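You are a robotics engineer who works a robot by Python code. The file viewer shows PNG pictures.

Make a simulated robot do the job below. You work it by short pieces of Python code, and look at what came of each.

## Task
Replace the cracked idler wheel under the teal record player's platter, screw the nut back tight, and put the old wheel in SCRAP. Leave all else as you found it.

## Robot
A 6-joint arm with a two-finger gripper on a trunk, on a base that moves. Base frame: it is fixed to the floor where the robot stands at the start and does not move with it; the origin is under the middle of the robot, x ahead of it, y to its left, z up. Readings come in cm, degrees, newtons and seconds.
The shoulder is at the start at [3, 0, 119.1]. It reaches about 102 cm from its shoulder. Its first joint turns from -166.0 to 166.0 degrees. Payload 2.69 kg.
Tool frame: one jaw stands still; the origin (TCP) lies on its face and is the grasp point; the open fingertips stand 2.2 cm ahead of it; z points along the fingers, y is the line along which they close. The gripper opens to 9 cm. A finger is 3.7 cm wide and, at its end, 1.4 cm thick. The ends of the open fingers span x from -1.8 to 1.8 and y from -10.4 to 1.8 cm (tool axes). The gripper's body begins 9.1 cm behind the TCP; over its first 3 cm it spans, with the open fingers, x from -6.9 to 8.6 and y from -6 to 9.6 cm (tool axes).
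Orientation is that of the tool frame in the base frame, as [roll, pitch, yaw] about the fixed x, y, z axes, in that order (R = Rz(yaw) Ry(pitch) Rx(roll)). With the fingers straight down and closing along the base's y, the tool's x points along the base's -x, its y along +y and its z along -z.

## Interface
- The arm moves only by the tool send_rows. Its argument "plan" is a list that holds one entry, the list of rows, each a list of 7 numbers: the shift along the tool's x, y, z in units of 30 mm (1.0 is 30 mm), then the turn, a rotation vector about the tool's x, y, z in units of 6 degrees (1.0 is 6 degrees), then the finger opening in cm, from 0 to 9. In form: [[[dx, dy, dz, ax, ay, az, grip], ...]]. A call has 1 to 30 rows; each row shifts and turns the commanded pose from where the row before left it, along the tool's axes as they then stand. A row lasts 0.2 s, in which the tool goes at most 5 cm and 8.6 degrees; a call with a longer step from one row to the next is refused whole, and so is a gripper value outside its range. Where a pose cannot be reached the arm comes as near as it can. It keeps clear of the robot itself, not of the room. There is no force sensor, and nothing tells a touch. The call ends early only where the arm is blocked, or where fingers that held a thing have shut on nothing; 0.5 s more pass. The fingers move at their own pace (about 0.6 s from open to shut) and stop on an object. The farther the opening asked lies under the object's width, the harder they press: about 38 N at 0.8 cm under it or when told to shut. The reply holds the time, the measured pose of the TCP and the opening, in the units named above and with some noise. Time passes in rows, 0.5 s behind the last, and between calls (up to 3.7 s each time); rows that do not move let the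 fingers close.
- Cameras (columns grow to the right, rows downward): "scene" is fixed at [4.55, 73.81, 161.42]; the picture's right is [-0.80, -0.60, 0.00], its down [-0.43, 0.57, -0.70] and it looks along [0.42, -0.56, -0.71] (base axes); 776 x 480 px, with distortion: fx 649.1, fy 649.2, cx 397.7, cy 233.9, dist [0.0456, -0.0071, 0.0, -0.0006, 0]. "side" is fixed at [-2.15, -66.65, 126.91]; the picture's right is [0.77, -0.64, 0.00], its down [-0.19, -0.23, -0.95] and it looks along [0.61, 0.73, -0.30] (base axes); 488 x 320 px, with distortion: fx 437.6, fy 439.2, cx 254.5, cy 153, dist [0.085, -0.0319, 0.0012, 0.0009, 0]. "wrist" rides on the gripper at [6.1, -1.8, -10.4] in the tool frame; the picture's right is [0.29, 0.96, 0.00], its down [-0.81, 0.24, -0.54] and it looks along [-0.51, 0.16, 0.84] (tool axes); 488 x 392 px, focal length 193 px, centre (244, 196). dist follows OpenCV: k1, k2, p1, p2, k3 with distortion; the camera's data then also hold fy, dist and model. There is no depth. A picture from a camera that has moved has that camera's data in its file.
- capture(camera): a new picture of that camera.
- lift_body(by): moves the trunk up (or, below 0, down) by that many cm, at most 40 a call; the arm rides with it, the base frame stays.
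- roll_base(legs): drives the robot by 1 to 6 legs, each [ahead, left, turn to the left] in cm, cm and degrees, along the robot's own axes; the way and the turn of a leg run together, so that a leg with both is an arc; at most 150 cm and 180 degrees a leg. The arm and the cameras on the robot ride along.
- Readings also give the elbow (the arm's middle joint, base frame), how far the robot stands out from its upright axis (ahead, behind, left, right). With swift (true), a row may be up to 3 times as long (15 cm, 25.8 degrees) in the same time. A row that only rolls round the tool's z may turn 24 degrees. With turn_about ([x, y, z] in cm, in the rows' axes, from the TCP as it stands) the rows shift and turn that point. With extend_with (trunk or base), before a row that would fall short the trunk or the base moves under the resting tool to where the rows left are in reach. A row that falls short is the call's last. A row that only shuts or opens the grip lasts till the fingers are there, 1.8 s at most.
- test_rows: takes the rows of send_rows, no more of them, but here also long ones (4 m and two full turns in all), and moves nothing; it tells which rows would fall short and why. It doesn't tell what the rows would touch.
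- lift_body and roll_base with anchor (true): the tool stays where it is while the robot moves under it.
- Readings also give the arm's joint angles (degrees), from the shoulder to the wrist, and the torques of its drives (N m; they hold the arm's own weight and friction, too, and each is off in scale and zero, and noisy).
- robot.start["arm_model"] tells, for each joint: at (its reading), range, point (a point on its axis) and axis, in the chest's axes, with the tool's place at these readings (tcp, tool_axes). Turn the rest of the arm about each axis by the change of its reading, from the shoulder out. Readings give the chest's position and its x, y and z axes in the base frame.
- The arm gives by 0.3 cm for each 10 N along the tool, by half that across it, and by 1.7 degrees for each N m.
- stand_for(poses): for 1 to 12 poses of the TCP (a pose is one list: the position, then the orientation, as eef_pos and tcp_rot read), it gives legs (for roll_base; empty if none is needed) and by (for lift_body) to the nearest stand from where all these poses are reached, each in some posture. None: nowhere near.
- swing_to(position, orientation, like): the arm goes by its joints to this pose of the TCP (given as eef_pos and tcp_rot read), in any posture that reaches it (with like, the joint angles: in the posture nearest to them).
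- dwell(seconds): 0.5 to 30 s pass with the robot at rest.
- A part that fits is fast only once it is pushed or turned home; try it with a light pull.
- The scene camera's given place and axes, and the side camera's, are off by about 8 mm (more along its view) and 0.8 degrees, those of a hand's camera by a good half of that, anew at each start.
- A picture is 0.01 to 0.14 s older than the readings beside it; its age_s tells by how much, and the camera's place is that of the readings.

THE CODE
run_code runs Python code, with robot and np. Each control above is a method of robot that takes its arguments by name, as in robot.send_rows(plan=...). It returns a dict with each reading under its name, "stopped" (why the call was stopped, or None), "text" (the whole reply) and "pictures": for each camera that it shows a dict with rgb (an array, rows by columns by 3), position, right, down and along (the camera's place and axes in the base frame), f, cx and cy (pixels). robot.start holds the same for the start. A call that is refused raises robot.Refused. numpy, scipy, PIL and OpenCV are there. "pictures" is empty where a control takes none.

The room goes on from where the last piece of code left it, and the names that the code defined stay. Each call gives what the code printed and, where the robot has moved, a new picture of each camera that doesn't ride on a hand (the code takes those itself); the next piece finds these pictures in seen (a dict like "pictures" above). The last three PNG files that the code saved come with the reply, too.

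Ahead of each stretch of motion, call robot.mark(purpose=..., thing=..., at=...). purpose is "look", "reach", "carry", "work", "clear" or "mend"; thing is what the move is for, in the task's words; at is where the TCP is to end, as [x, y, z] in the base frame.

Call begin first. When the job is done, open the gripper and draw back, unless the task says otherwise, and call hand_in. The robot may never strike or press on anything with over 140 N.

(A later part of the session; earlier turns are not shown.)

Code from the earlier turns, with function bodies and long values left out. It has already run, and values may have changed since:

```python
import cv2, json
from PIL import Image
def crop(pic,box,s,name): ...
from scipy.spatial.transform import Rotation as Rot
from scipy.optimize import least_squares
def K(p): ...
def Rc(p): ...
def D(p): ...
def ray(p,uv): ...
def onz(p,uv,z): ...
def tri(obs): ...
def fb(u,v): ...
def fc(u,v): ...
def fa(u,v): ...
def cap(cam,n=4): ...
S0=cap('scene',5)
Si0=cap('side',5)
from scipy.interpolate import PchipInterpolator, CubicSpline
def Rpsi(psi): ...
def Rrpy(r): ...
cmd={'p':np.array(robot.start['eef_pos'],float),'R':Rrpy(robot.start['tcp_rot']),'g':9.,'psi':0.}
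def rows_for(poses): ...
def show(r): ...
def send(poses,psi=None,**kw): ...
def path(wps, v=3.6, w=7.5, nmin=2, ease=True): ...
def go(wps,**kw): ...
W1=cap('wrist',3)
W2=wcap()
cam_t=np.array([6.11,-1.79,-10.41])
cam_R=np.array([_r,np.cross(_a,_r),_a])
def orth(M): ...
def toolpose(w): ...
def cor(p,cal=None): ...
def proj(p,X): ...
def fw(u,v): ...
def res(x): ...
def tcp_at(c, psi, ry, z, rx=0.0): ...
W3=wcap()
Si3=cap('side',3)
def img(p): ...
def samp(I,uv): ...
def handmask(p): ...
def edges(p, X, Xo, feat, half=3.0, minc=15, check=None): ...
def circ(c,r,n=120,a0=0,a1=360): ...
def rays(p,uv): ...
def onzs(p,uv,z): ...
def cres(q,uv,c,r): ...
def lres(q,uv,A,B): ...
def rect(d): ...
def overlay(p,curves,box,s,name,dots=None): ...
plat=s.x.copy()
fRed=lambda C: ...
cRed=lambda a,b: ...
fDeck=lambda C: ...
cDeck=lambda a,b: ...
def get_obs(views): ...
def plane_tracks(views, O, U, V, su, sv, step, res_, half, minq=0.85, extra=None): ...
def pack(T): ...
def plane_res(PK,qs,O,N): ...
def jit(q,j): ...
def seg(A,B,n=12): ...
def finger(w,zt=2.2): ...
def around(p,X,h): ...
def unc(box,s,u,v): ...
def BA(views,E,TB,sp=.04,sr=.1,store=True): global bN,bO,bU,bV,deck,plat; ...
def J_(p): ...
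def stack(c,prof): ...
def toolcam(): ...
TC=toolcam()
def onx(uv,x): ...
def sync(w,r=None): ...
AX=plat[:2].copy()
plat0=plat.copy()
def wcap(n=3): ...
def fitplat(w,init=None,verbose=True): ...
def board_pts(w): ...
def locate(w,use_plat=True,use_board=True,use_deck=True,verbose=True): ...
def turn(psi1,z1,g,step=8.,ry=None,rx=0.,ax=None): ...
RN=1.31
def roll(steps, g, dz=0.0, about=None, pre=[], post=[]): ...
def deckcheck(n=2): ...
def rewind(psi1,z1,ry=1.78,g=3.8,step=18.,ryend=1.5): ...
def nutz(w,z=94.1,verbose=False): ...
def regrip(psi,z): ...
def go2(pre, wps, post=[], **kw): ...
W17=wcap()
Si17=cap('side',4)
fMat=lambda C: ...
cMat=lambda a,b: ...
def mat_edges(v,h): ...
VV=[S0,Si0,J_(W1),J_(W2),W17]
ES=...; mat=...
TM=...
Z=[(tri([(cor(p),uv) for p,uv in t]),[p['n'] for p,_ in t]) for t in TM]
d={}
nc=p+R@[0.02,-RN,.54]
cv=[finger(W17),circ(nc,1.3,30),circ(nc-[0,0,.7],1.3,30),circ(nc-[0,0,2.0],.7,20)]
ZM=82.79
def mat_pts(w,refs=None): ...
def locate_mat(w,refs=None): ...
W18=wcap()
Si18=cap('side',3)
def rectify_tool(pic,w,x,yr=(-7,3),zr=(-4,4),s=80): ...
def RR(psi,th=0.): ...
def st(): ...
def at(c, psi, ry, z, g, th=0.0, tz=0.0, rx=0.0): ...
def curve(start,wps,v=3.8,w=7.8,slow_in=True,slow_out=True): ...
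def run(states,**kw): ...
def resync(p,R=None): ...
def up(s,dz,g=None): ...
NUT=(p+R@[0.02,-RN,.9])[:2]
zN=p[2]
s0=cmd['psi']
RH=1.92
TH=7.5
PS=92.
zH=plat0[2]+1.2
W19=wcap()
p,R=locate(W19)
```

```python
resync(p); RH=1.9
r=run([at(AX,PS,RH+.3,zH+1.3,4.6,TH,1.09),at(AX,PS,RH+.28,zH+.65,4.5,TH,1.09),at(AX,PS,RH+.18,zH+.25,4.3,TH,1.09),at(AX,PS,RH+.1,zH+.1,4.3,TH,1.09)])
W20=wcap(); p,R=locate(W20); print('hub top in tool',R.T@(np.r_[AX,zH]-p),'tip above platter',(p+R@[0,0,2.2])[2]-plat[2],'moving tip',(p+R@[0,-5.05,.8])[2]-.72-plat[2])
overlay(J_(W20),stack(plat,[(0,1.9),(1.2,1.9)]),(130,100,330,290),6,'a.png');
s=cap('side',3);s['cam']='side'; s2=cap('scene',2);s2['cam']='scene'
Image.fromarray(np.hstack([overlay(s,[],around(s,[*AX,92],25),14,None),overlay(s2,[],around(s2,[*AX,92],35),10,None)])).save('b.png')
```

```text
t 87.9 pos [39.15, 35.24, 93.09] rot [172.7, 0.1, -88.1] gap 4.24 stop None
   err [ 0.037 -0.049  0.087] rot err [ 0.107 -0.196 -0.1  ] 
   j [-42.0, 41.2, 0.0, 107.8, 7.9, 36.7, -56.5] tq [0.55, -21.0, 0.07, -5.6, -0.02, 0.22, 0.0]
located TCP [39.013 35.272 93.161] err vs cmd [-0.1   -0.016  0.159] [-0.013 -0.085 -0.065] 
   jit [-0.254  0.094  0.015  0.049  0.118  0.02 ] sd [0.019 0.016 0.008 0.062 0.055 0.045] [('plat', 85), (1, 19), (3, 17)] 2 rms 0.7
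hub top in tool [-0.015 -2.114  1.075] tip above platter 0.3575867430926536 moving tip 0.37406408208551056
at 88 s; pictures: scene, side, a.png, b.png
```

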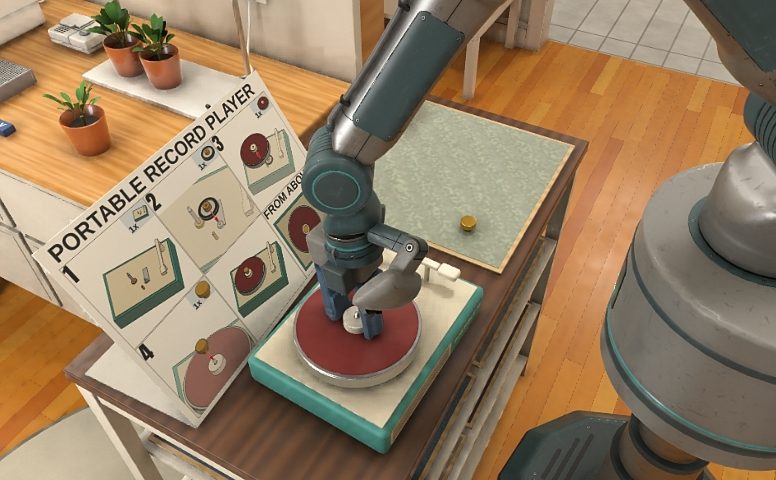

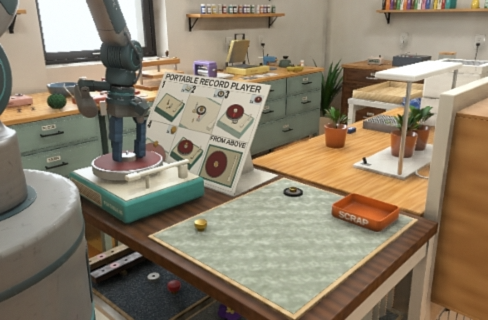

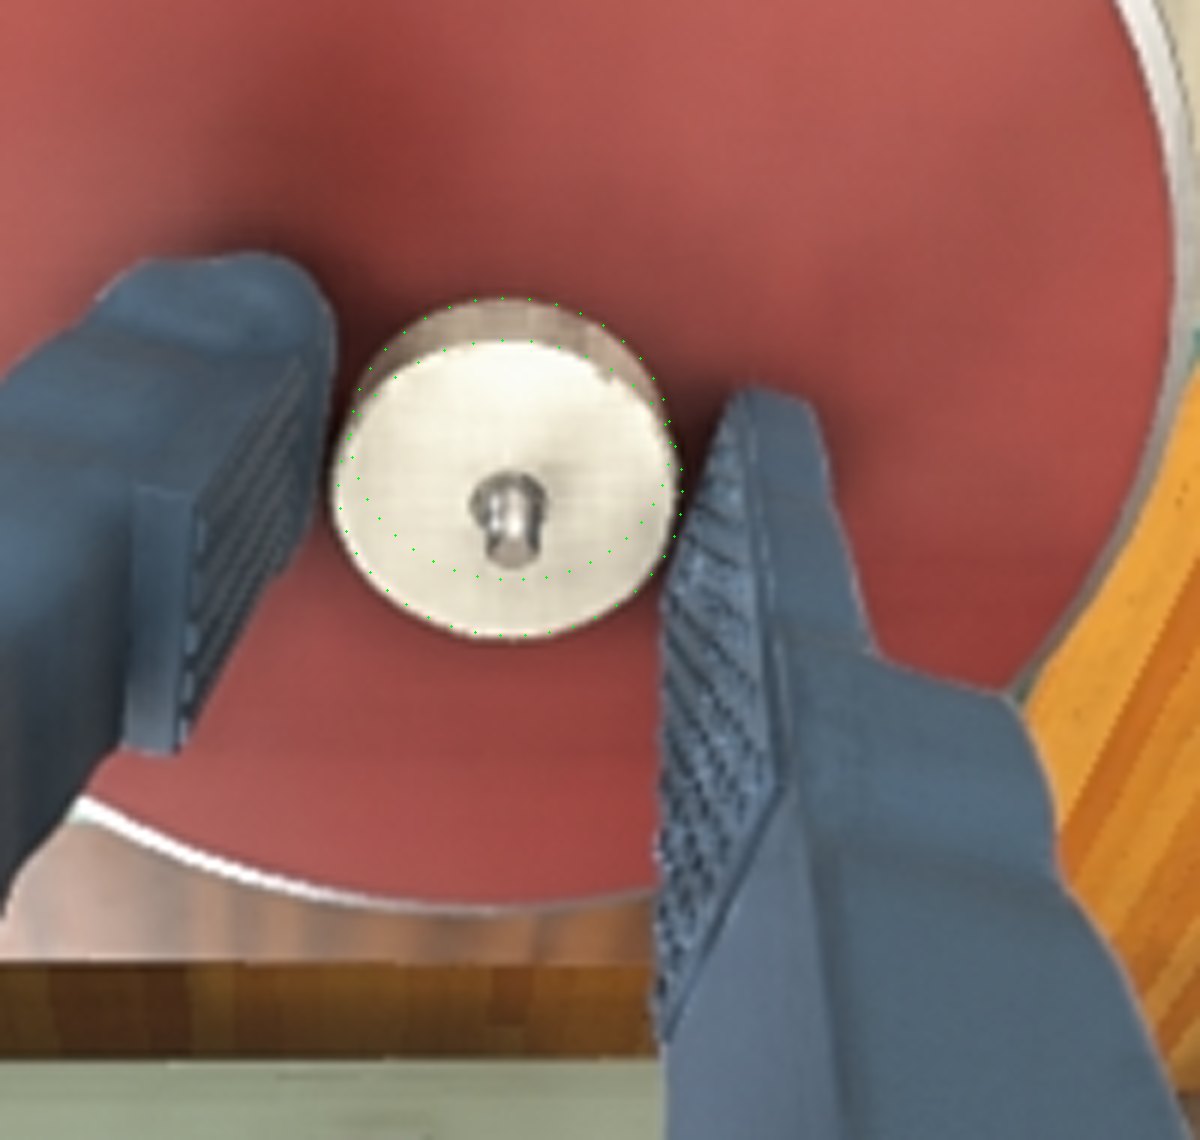

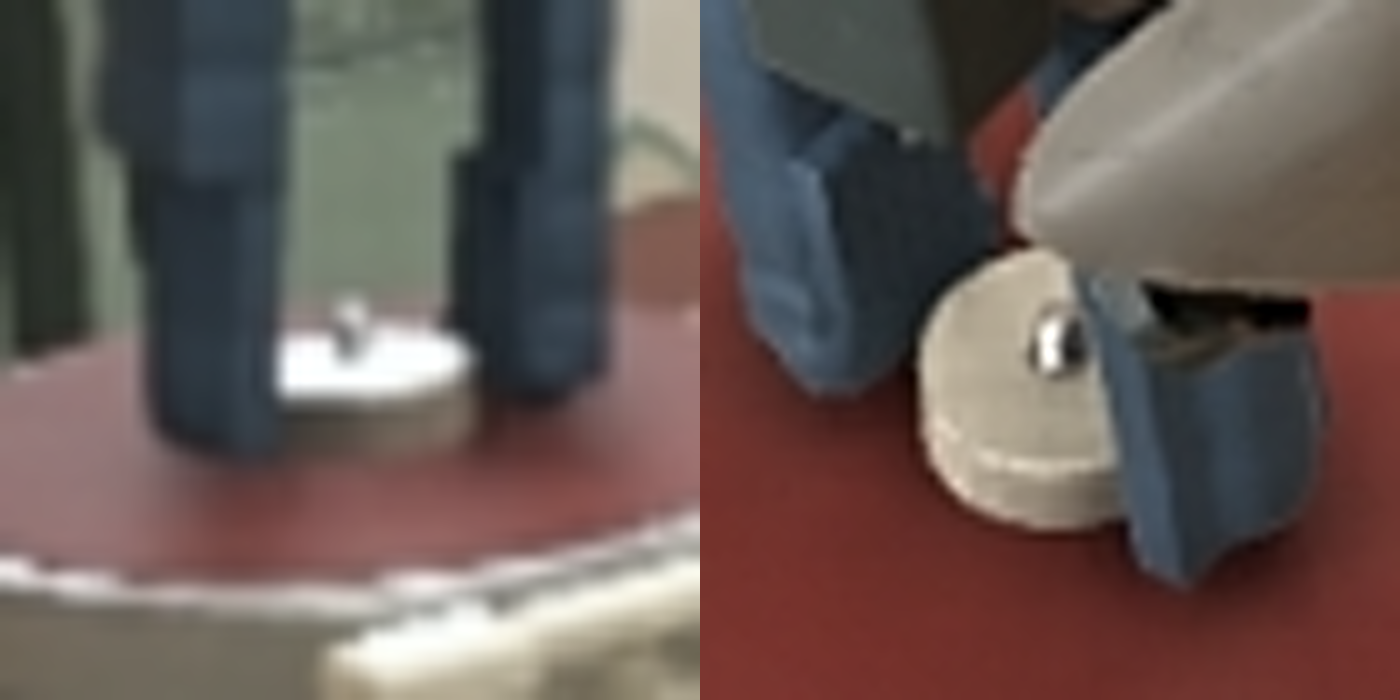

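```python
cmd['p'][:2]=(cmd['p'][:2]+p[:2])/2
TH=10.5; TZ=1.33
r=run([at(AX,PS,RH+.03,zH,4.24,TH,TZ),at(AX,PS,RH+.03,zH,2.8,TH,TZ)])
W21=wcap(); p,R=locate(W21); print('hub top in tool',R.T@(np.r_[AX,zH]-p),'tip above platter',(p+R@[0,0,2.2])[2]-plat[2],'moving tip',(p+R@[0,-4.5,.8])[2]-.72-plat[2])
overlay(J_(W21),stack(plat,[(0,1.9),(1.2,1.9)]),(130,100,330,290),6,'a.png');
s=cap('side',3);s['cam']='side'; s2,_=deckcheck()
Image.fromarray(np.hstack([overlay(s,[],around(s,[*AX,92],25),14,None),overlay(s2,[],around(s2,[*AX,92],35),10,None)])).save('b.png')
```

```text
t 88.6 pos [39.47, 35.22, 93.3] rot [169.9, 0.1, -88.1] gap 3.72 stop None
   err [ 0.187 -0.075  0.17 ] rot err [ 0.114 -0.396 -0.1  ] 
   j [-41.0, 42.2, 0.0, 105.5, 9.9, 40.5, -58.9] tq [-2.25, -20.71, 0.78, -4.2, 0.46, 0.36, -0.03]
located TCP [39.358 35.261 93.324] err vs cmd [ 0.075 -0.033  0.195] [ 0.135 -0.167 -0.117] 
   jit [-0.115  0.071  0.011  0.017  0.127  0.019] sd [0.023 0.017 0.009 0.065 0.067 0.063] [('plat', 82), (1, 18), (3, 11)] 1 rms 0.56
hub top in tool [-0.036 -1.857  1.189] tip above platter 0.5381261779635196 moving tip 0.3886184524601646
player moved by [-0.009  0.028  0.07 ]
at 89 s; pictures: scene, side, a.png, b.png
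```

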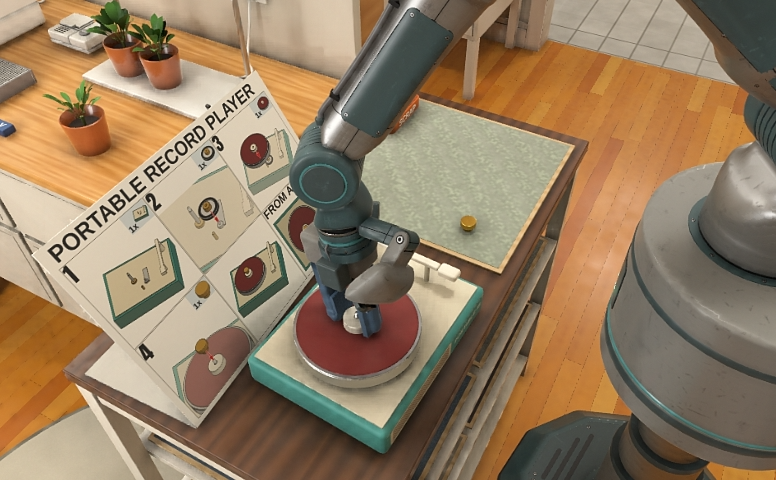

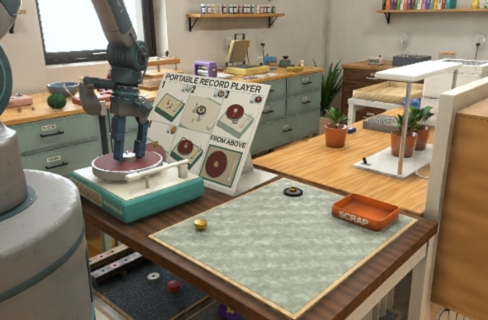

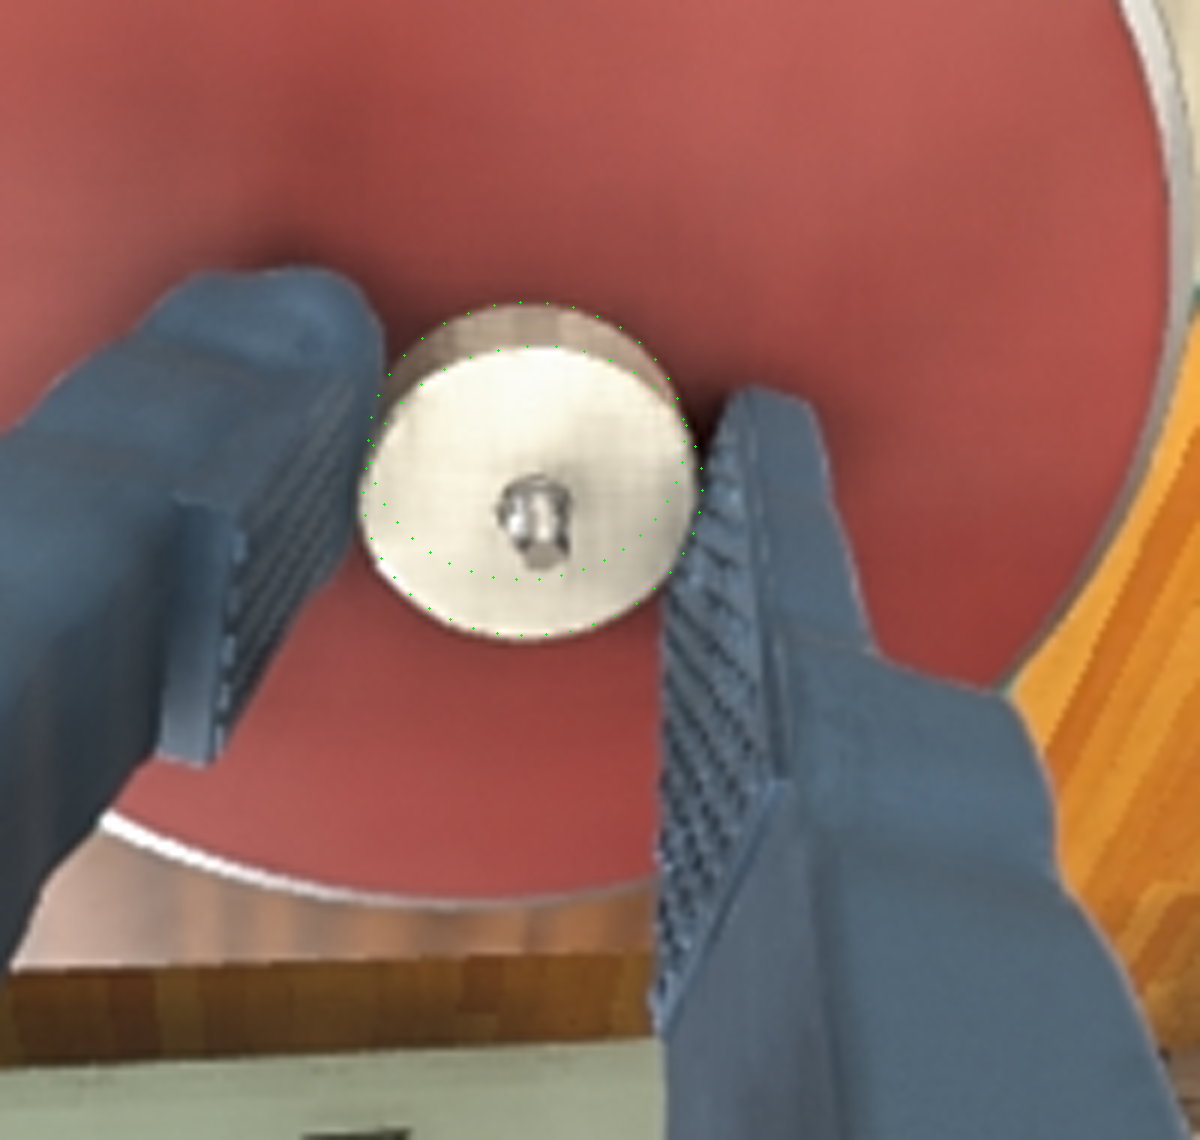

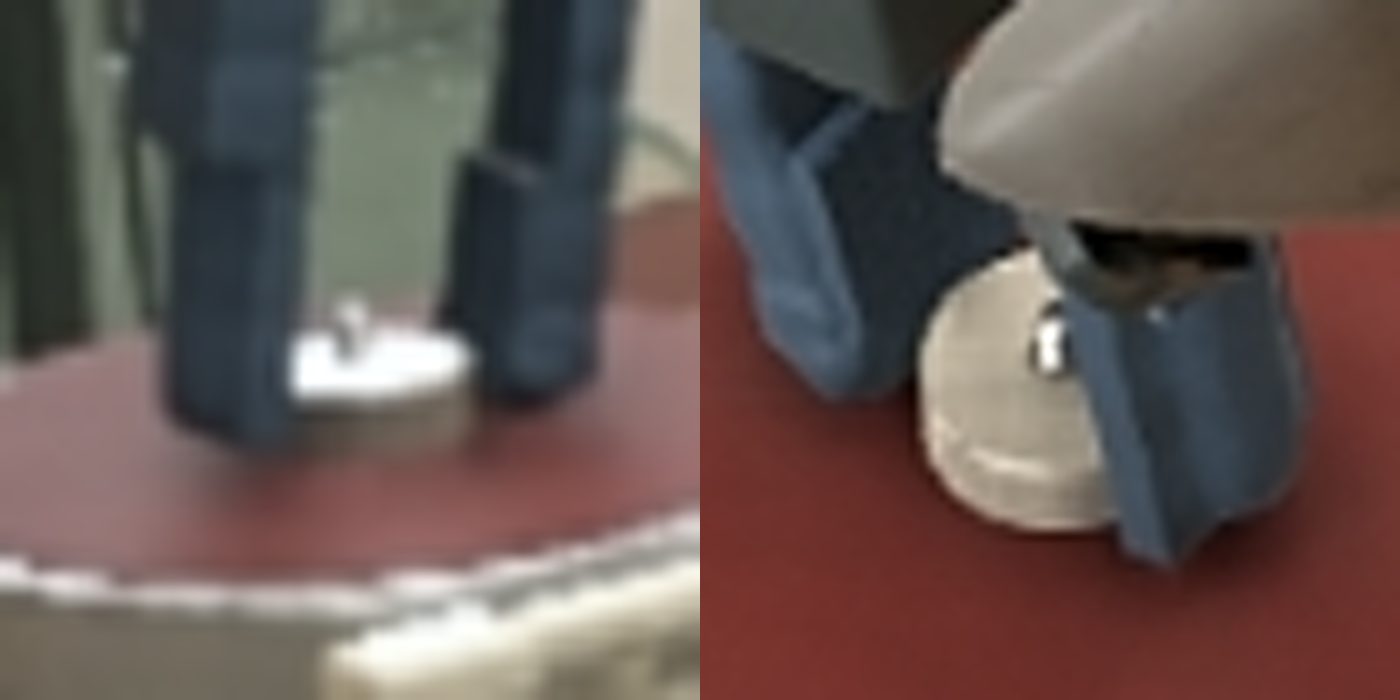

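```python
pG,RG=p.copy(),R.copy(); tP=R.T@(plat0[:3]-p); print('platter in tool',tP)
PL=np.array([54.5,-5.5])
robot.mark(purpose='carry',thing='platter',at=[float(x) for x in at(PL,55,RH,86.2,0,TH,TZ)[:3]])
sG=np.array([*pG,PS,TH,2.8])
r=run([up(sG,z) for z in (.05,.3,.7,1.2,1.6)])
def plat3d(w,t0,n0):
    # pose of the red disc in the tool frame, from the wrist picture
    v={'cam':'wrist','position':cam_t,'right':cam_R[0],'down':cam_R[1],'along':cam_R[2],'f':w['f'],'cx':w['cx'],'cy':w['cy'],'f32':w['f32'],'rgb':w['rgb'],'mask':handmask(w)}
    x=np.r_[t0,n0[0]/n0[2],n0[1]/n0[2]]; a=np.linspace(0,2*np.pi,160,endpoint=False)
    def frame(x):
        n=np.array([x[3],x[4],1.]);n/=np.linalg.norm(n);u=np.cross([0,1,0],n);u/=np.linalg.norm(u);return u,np.cross(n,u),n
    for h in (7,3,2):
        u,w_,n=frame(x); C=np.outer(np.cos(a),u)+np.outer(np.sin(a),w_)
        e=edges(v,x[:3]+C*plat0[3],x[:3]+C*(plat0[3]+.1),fRed,h,30,cRed); d=rays(TC,e)
        def f(x):
            n=frame(x)[2]; X=TC['position']+d*(((x[:3]-TC['position'])@n)/(d@n))[:,None]; return (np.linalg.norm(X-x[:3],axis=1)-plat0[3])
        s=least_squares(f,x,loss='soft_l1',f_scale=.02); x=s.x
    print('disc in tool',x[:3],'tilt',np.degrees(np.arctan(x[3:])),'n',len(e),'rms',round(float(np.std(s.fun)),3)); return x[:3],frame(x)[2]
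nP=RG.T@[0,0,-1.]; print('true tilt',np.degrees(np.arctan(nP[:2]/nP[2])))
tP1,nP1=plat3d(W21,tP,nP)
W22=wcap(); plat3d(W22,tP,nP); p,R=locate(W22,use_plat=False); s2,_=deckcheck()
crop(W22,(0,0,488,392),2.5,'a.png')
```

```text
platter in tool [-0.033 -2.073  2.369]
t 90.0 pos [39.41, 35.12, 94.79] rot [169.4, 0.0, -88.1] gap 3.72 stop None
   err [ 0.052 -0.141 -0.134] rot err [-0.003  0.1   -0.1  ] 
   j [-40.8, 40.6, 0.0, 105.4, 9.9, 42.5, -58.9] tq [-0.59, -24.22, 0.04, -7.05, 0.37, 0.41, -0.06]
true tilt [  0.131 -10.329]
disc in tool [-0.045 -2.097  2.357] tilt [ 0.249 -9.781] n 107 rms 0.01
disc in tool [-0.056 -2.092  2.356] tilt [-0.218 -9.724] n 104 rms 0.01
located TCP [39.377 35.188 94.852] err vs cmd [ 0.019 -0.073 -0.072] [ 0.122  0.306 -0.046] 
   jit [-0.157 -0.005 -0.022 -0.016  0.14  -0.02 ] sd [0.067 0.075 0.018 0.134 0.178 0.111] [(1, 9), (3, 13)] 3 rms 0.88
player moved by [-0.007  0.027  0.067]
at 90 s; pictures: scene, side, a.png
```

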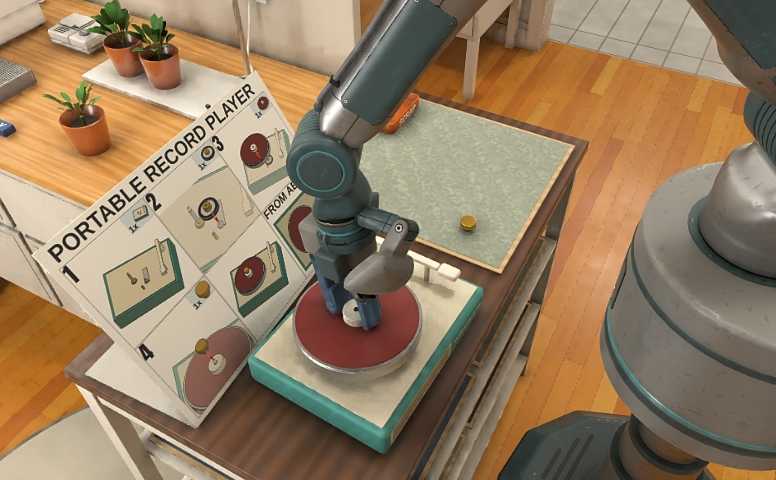

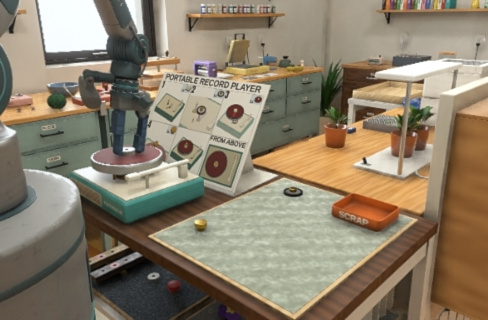

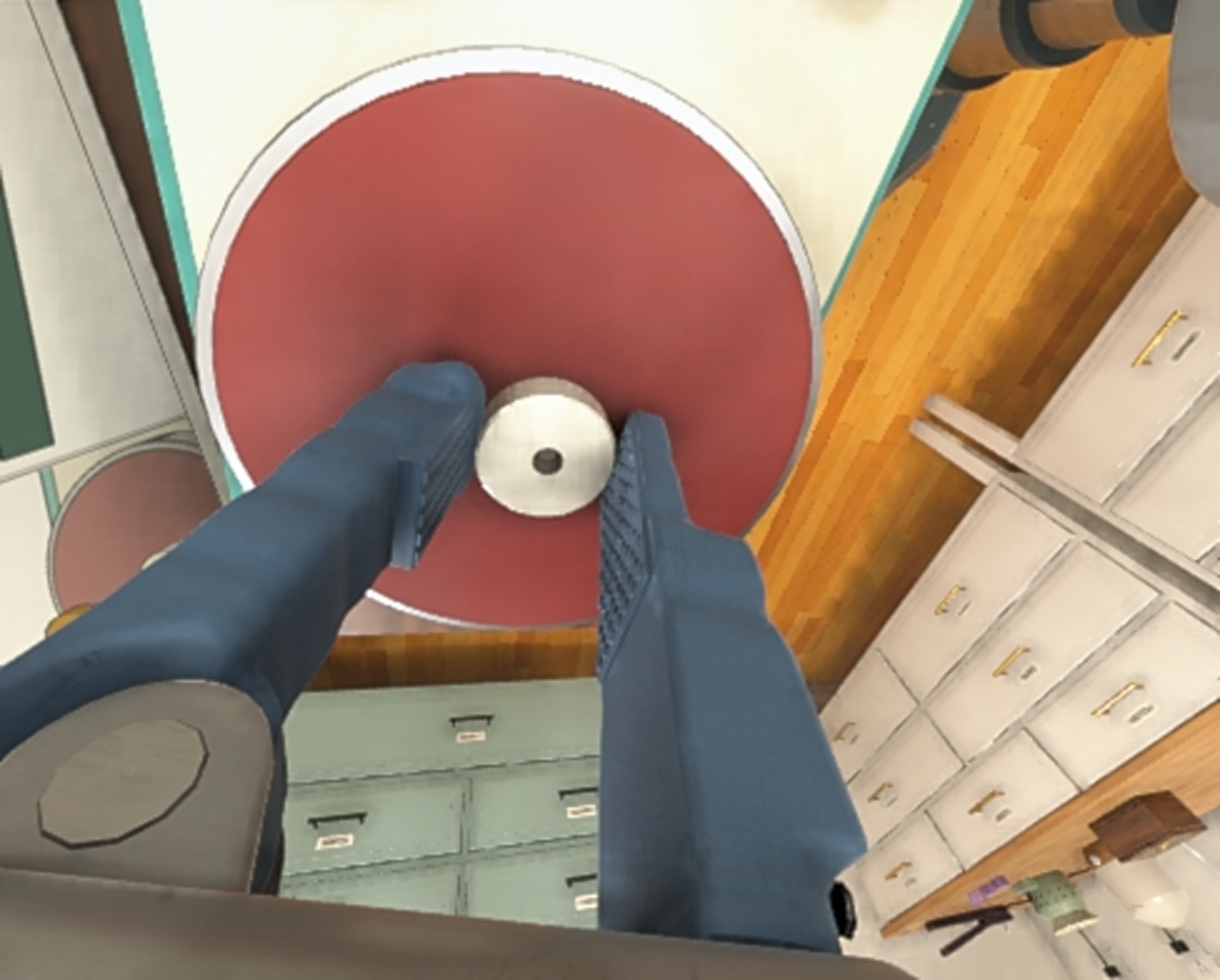

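```python
def held(c,psi,th,g,t):
    # state that puts the held point t (tool frame) at c
    return np.array([*(np.array(c,float)-RR(psi,th)@t),psi,th,g])
A=[up(sG,z) for z in (2.2,3.1,4.1,5.2)]
B=curve(A[-1],[up(sG,6.6),held((42,31,98.3),89,TH,2.8,tP),held((49,12,98.3),69,TH,2.8,tP),held((53.6,-2.5,94.5),57,TH,2.8,tP),held((*PL,89.5),55,TH,2.8,tP),held((*PL,87.0),55,TH,2.8,tP)],v=3.0)
r=run(A+B)
W23=wcap(); W23['n']='W23'; tP2,nP2=plat3d(W23,tP,nP)
S23,dm=deckcheck(5); Si23=cap('side',4);Si23['cam']='side'
crop(W23,(0,0,488,392),2.5,'a.png'); crop(S23,(310,270,450,380),9,'b.png')
Image.fromarray(np.vstack([overlay(Si23,[],(90,135,190,195),12,None),overlay(Si23,[],(230,185,330,245),12,None)])).save('c.png')
```

```text
t 95.7 pos [53.23, -4.42, 89.62] rot [169.3, 0.3, -125.1] gap 3.72 stop None
   err [ 0.065  0.186 -0.087] rot err [ 0.36  -0.009 -0.099] 
   j [7.5, 46.7, 0.0, 104.2, 8.2, 38.6, -69.3] tq [-0.83, -26.87, 0.58, -6.05, 0.27, 0.35, -0.11]
disc in tool [-0.05  -2.077  2.36 ] tilt [-0.446 -9.923] n 121 rms 0.041
player moved by [-0.005 -0.011  0.016]
at 96 s; pictures: scene, side, a.png, b.png, c.png
```

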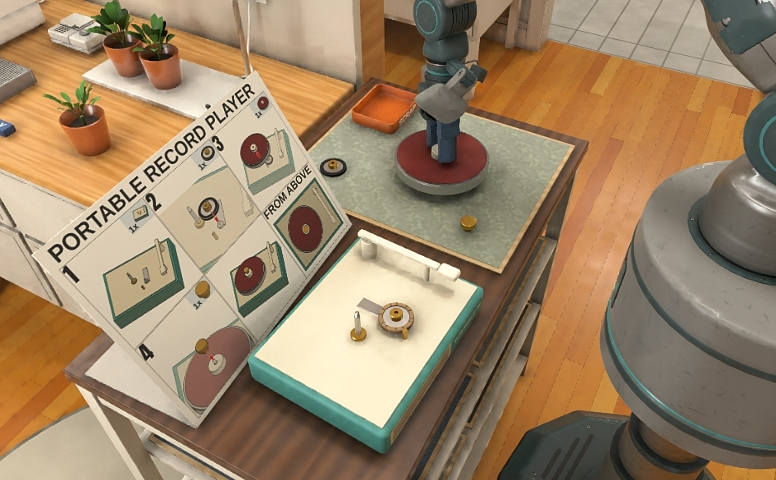

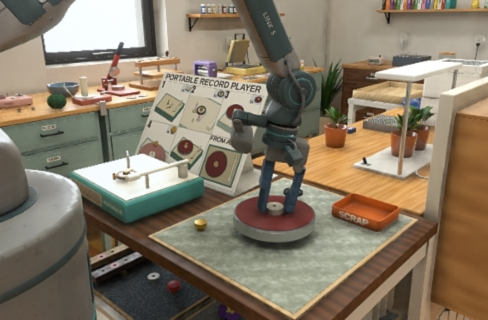

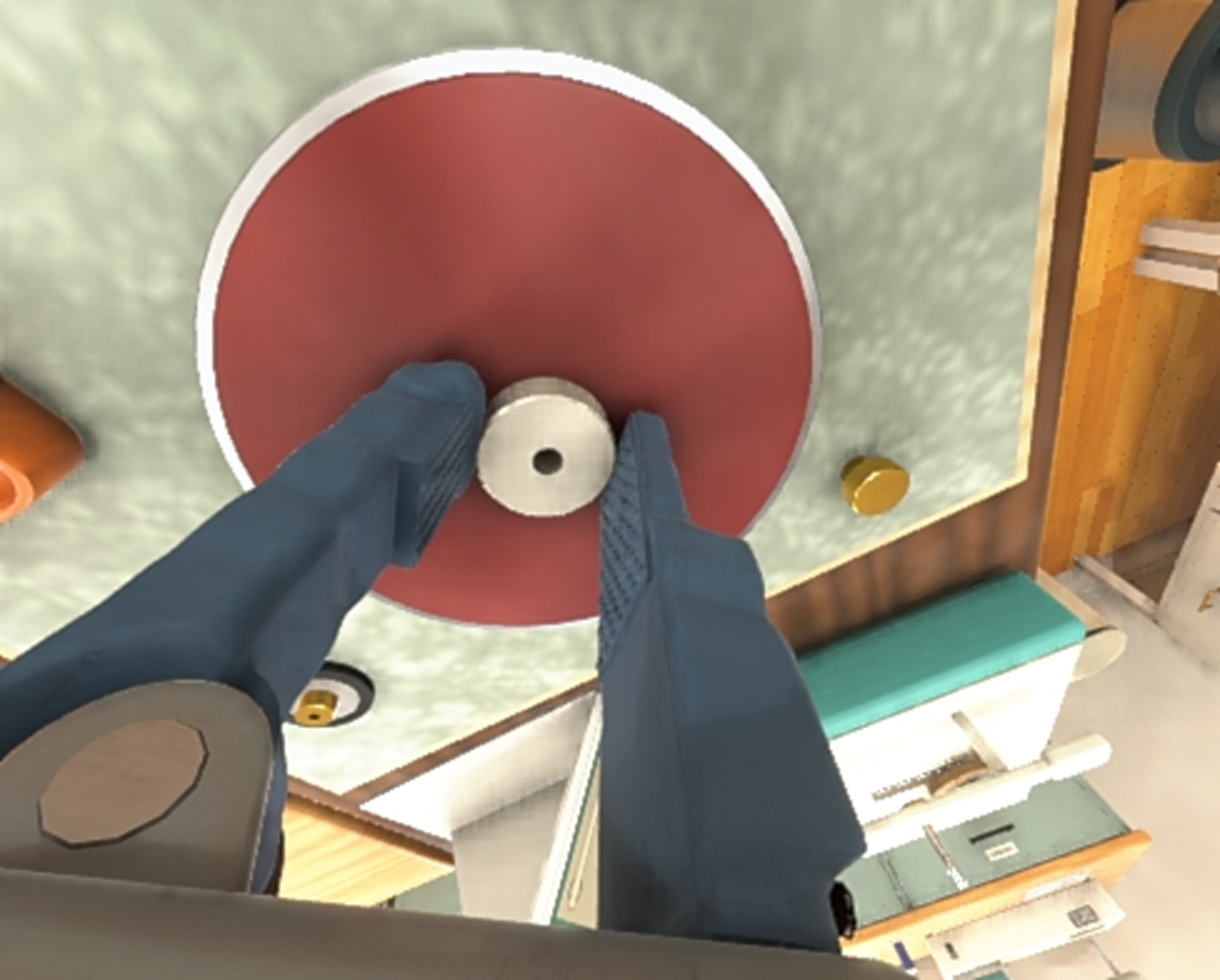

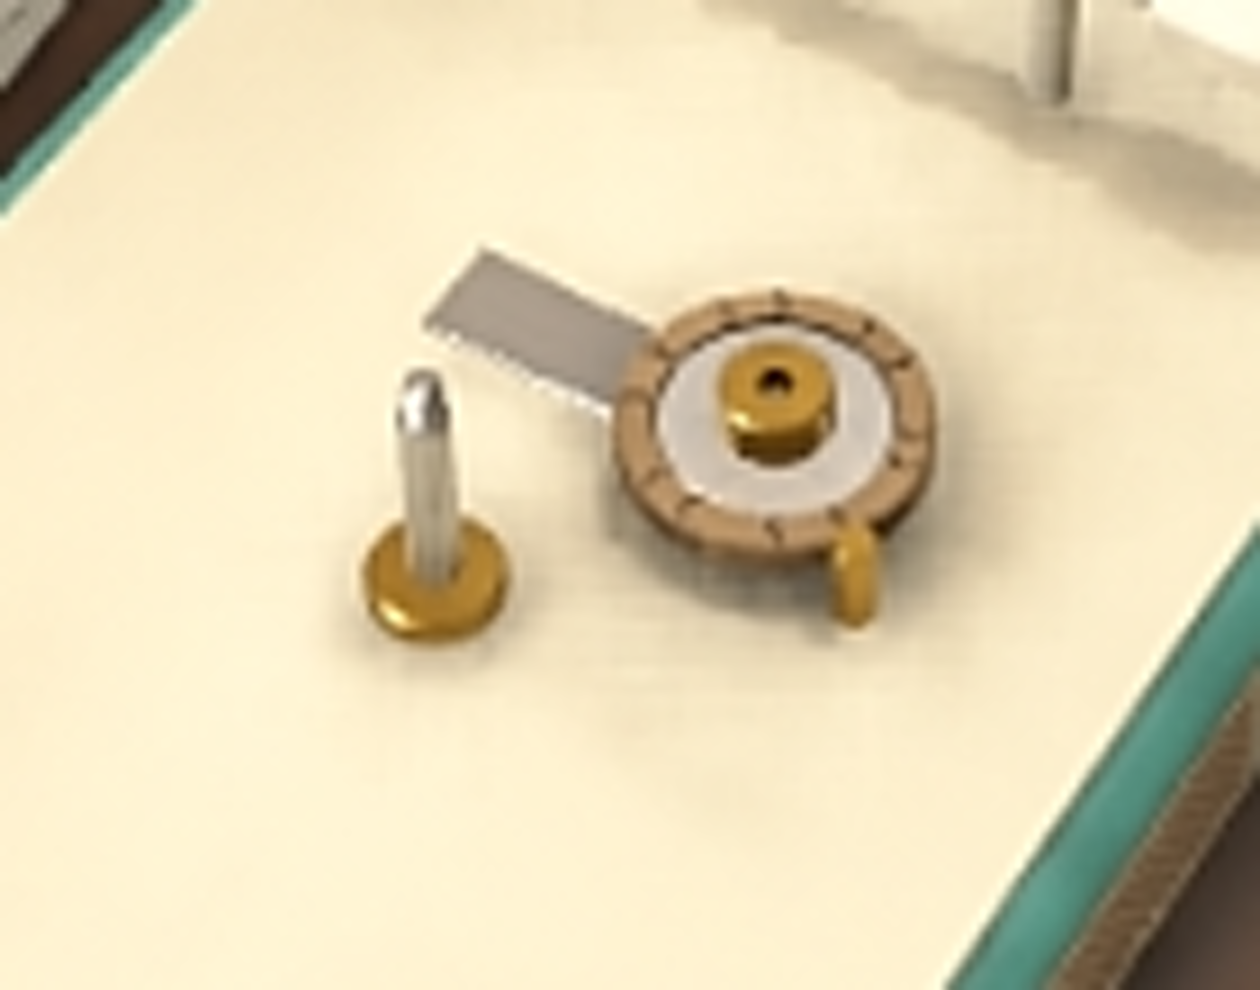

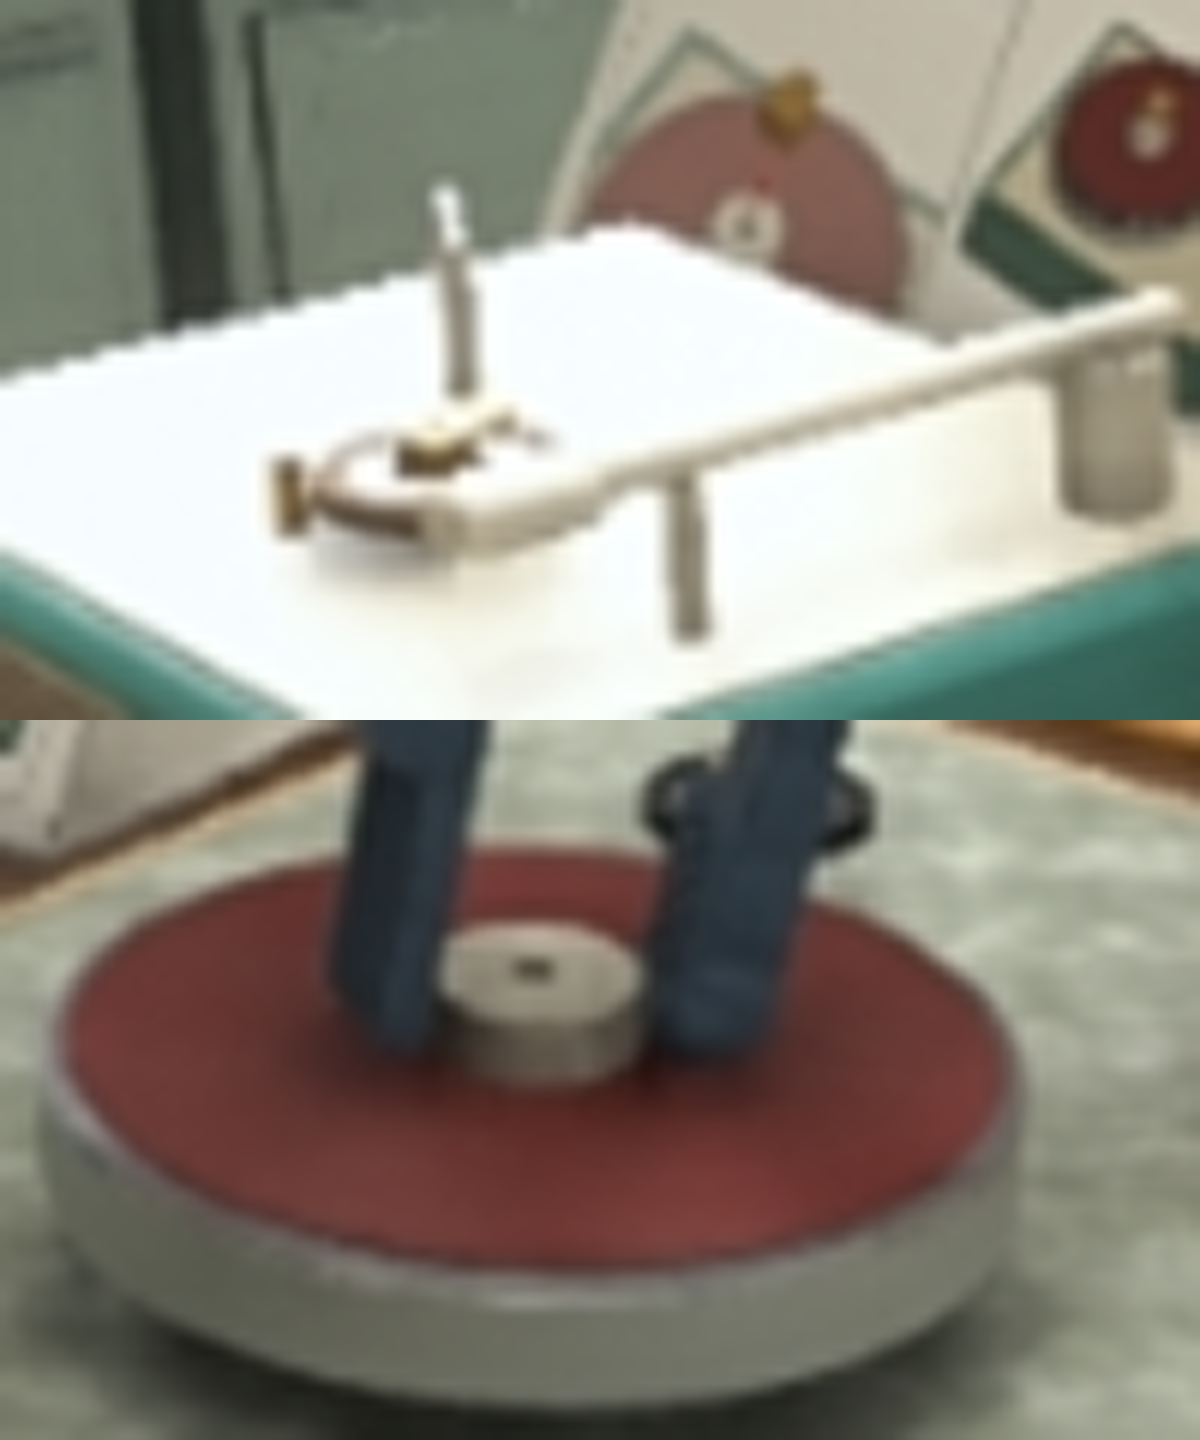

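```python
def fit_disc(vs,c):
    c=np.array(c,float)
    for h in (4,2):
        ES=[(cor(J_(v)),edges(J_(v),circ(c,plat0[3]),circ(c,plat0[3]+.1),lambda C:C[:,0]-C[:,1],h,15)) for v in vs]
        s=least_squares(lambda x:np.concatenate([cres(q,e,x,plat0[3]) for q,e in ES]),c,loss='cauchy',f_scale=.3); c=s.x
    print('disc',c,[len(e) for q,e in ES],np.median(np.abs(s.fun))); return c
c=fit_disc([S23,Si23],[*PL,87]); cP=c.copy()
a=overlay(Si23,[circ(c,8.12),circ(c-[0,0,.15],8.5),circ(c-[0,0,2.2],8.5),circ(c-[0,0,2.5],8.5)],(230,185,330,250),12,None)
b=overlay(S23,[circ(c,8.12),circ(c-[0,0,.15],8.5),circ(c-[0,0,2.2],8.5),circ(c-[0,0,2.5],8.5)],(392,140,492,200),12,None)
Image.fromarray(np.vstack([a,b])).save('a.png')
qS,qSi=cor(S23),cor(Si23); u1=lambda u,v:unc((310,270),9,u,v); u2=lambda u,v:unc((90,135),12,u,v)
for n,a,b in [('hub top',(775,384),(437,437)),('motor top',(855,540),(288,455)),('motor base',(853,610),(293,530)),('spindle top',(422,385),(445,188))]: print(n,tri([(qS,u1(*a)),(qSi,u2(*b))]))
print('new hub top',tri([(cor(S0),fa(1095,357)),(cor(Si0),fc(931,313)),(cor(W23),fw(314,716))]))
print('tonearm',tri([(cor(S0),fb(590,95)),(qSi,u2(1165,297))]),tri([(cor(S0),fb(1020,285)),(qSi,u2(450,500))]))
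WH=tri([(qS,u1(775,384)),(qSi,u2(437,437))])[0]
overlay(S23,[circ(WH,.88,30),circ(WH-[0,0,.75],.88,30),circ(WH-[0,0,.7],2.5,60),circ(WH-[0,0,1.2],2.5,60),circ([*AX,88.15],1.1,30),circ([*AX,87.69],1.1,30),circ([*AX,92.82],.25,12),circ([*AX,91.8],.36,12)],(340,290,420,350),16,'b.png');
```

```text
disc [54.625 -5.044 86.876] [104, 109] 0.38489939649566574
hub top (array([38.27, 30.31, 89.6 ]), [0.08, 0.08])
motor top (array([35.729, 31.749, 89.368]), [0.02, 0.02])
motor base (array([35.695, 31.83 , 87.738]), [0.01, 0.01])
spindle top (array([40.927, 35.435, 92.978]), [0.05, 0.05])
new hub top (array([71.21 ,  6.087, 84.228]), [0.04, 0.21, 0.18])
tonearm (array([50.606, 22.674, 91.891]), [0.04, 0.04]) (array([34.591, 21.064, 91.864]), [0.09, 0.09])
at 96 s; pictures: a.png, b.png
```

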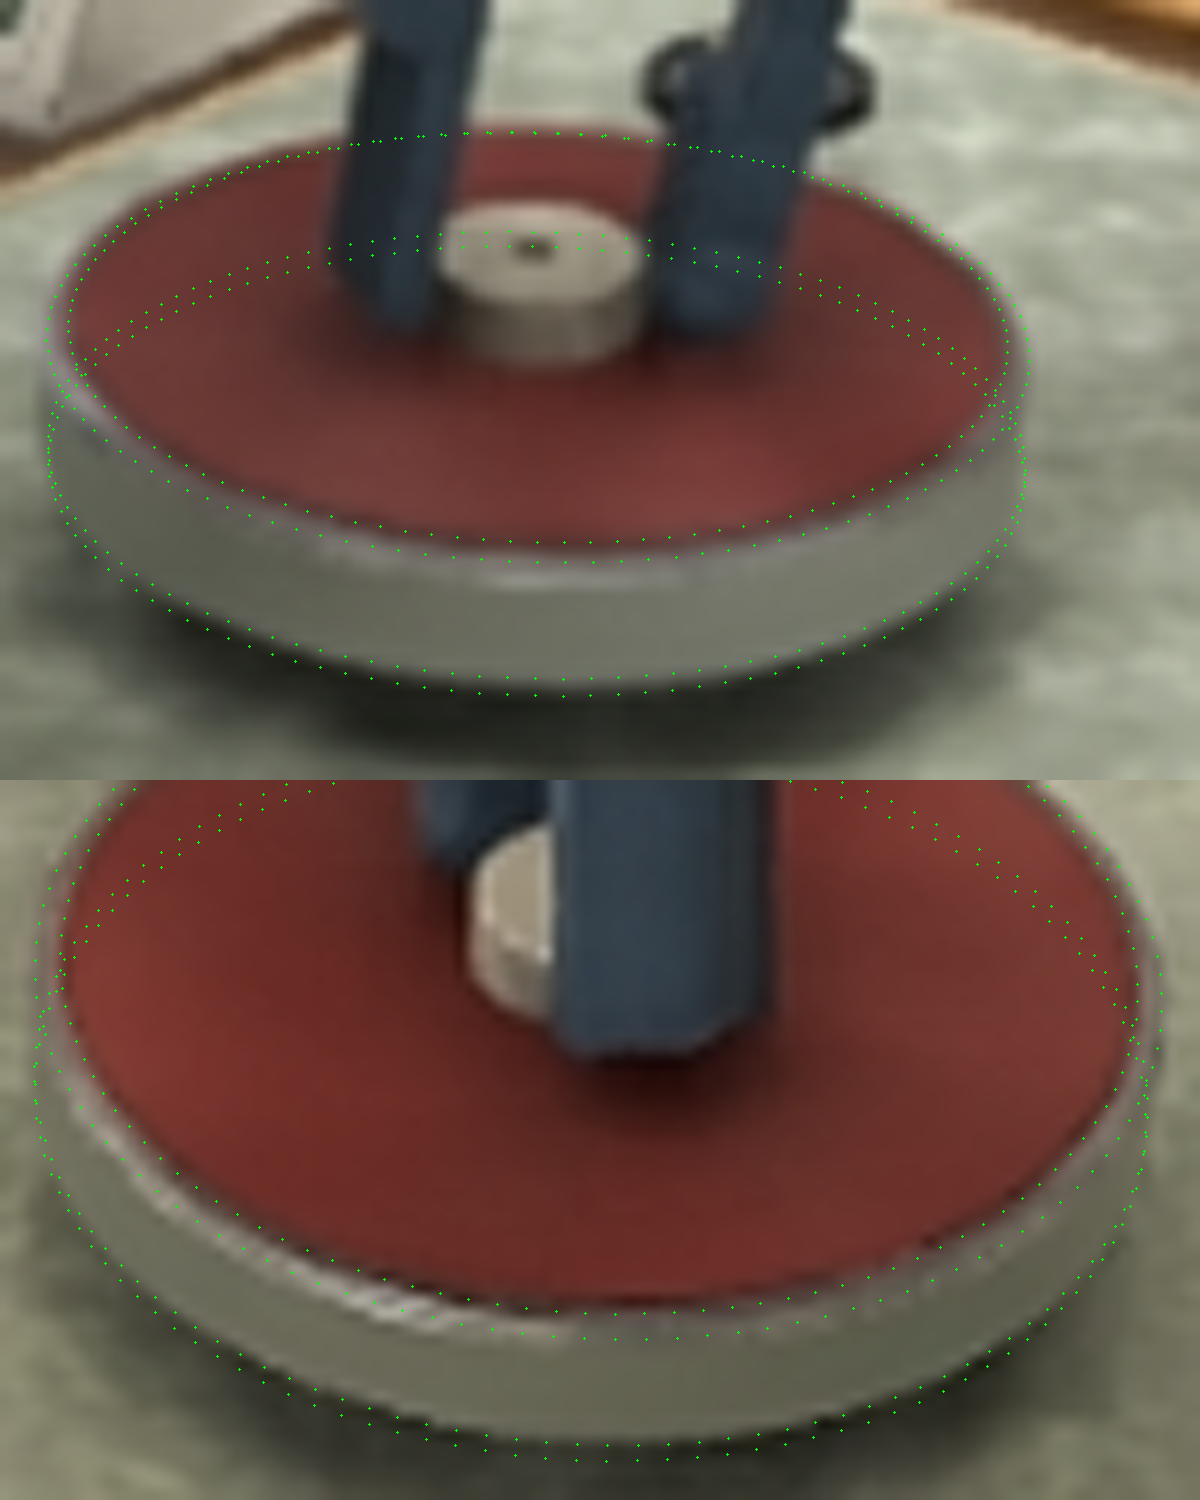

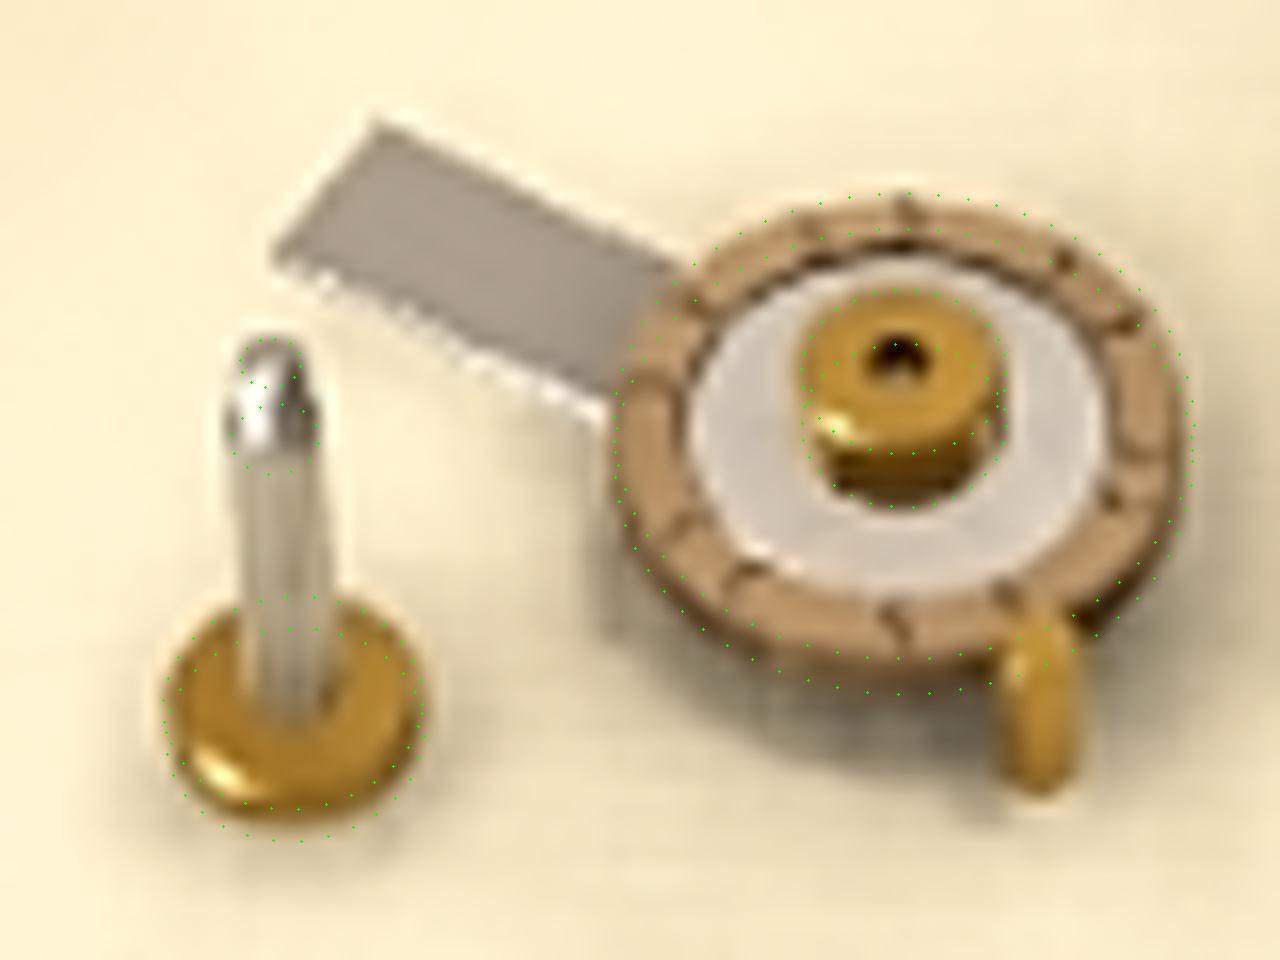

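```python
s0=st(); r=run([up(s0,-z) for z in (.6,1.15,1.55,1.78,1.9)])
S24=cap('scene',3);S24['cam']='scene';Si24=cap('side',3);Si24['cam']='side'
cP=fit_disc([S24,Si24],cP-[0,0,1.85]); W24=wcap(); W24['n']='W24'; plat3d(W24,tP,nP)
overlay(Si24,[],(230,190,330,255),12,'a.png');
```

```text
t 97.0 pos [53.33, -4.65, 87.71] rot [169.9, 0.3, -125.1] gap 3.72 stop None
   err [ 0.165 -0.044 -0.097] rot err [ 0.016 -0.5   -0.101] 
   j [7.6, 48.7, 0.0, 104.1, 8.3, 36.2, -69.7] tq [-0.76, -25.0, 0.3, -4.98, 0.2, 0.48, 0.07]
disc [54.623 -5.194 85.07 ] [104, 109] 0.10472115451867689
disc in tool [-0.041 -2.08   2.364] tilt [  0.282 -10.131] n 121 rms 0.015
at 97 s; pictures: scene, side, a.png
```

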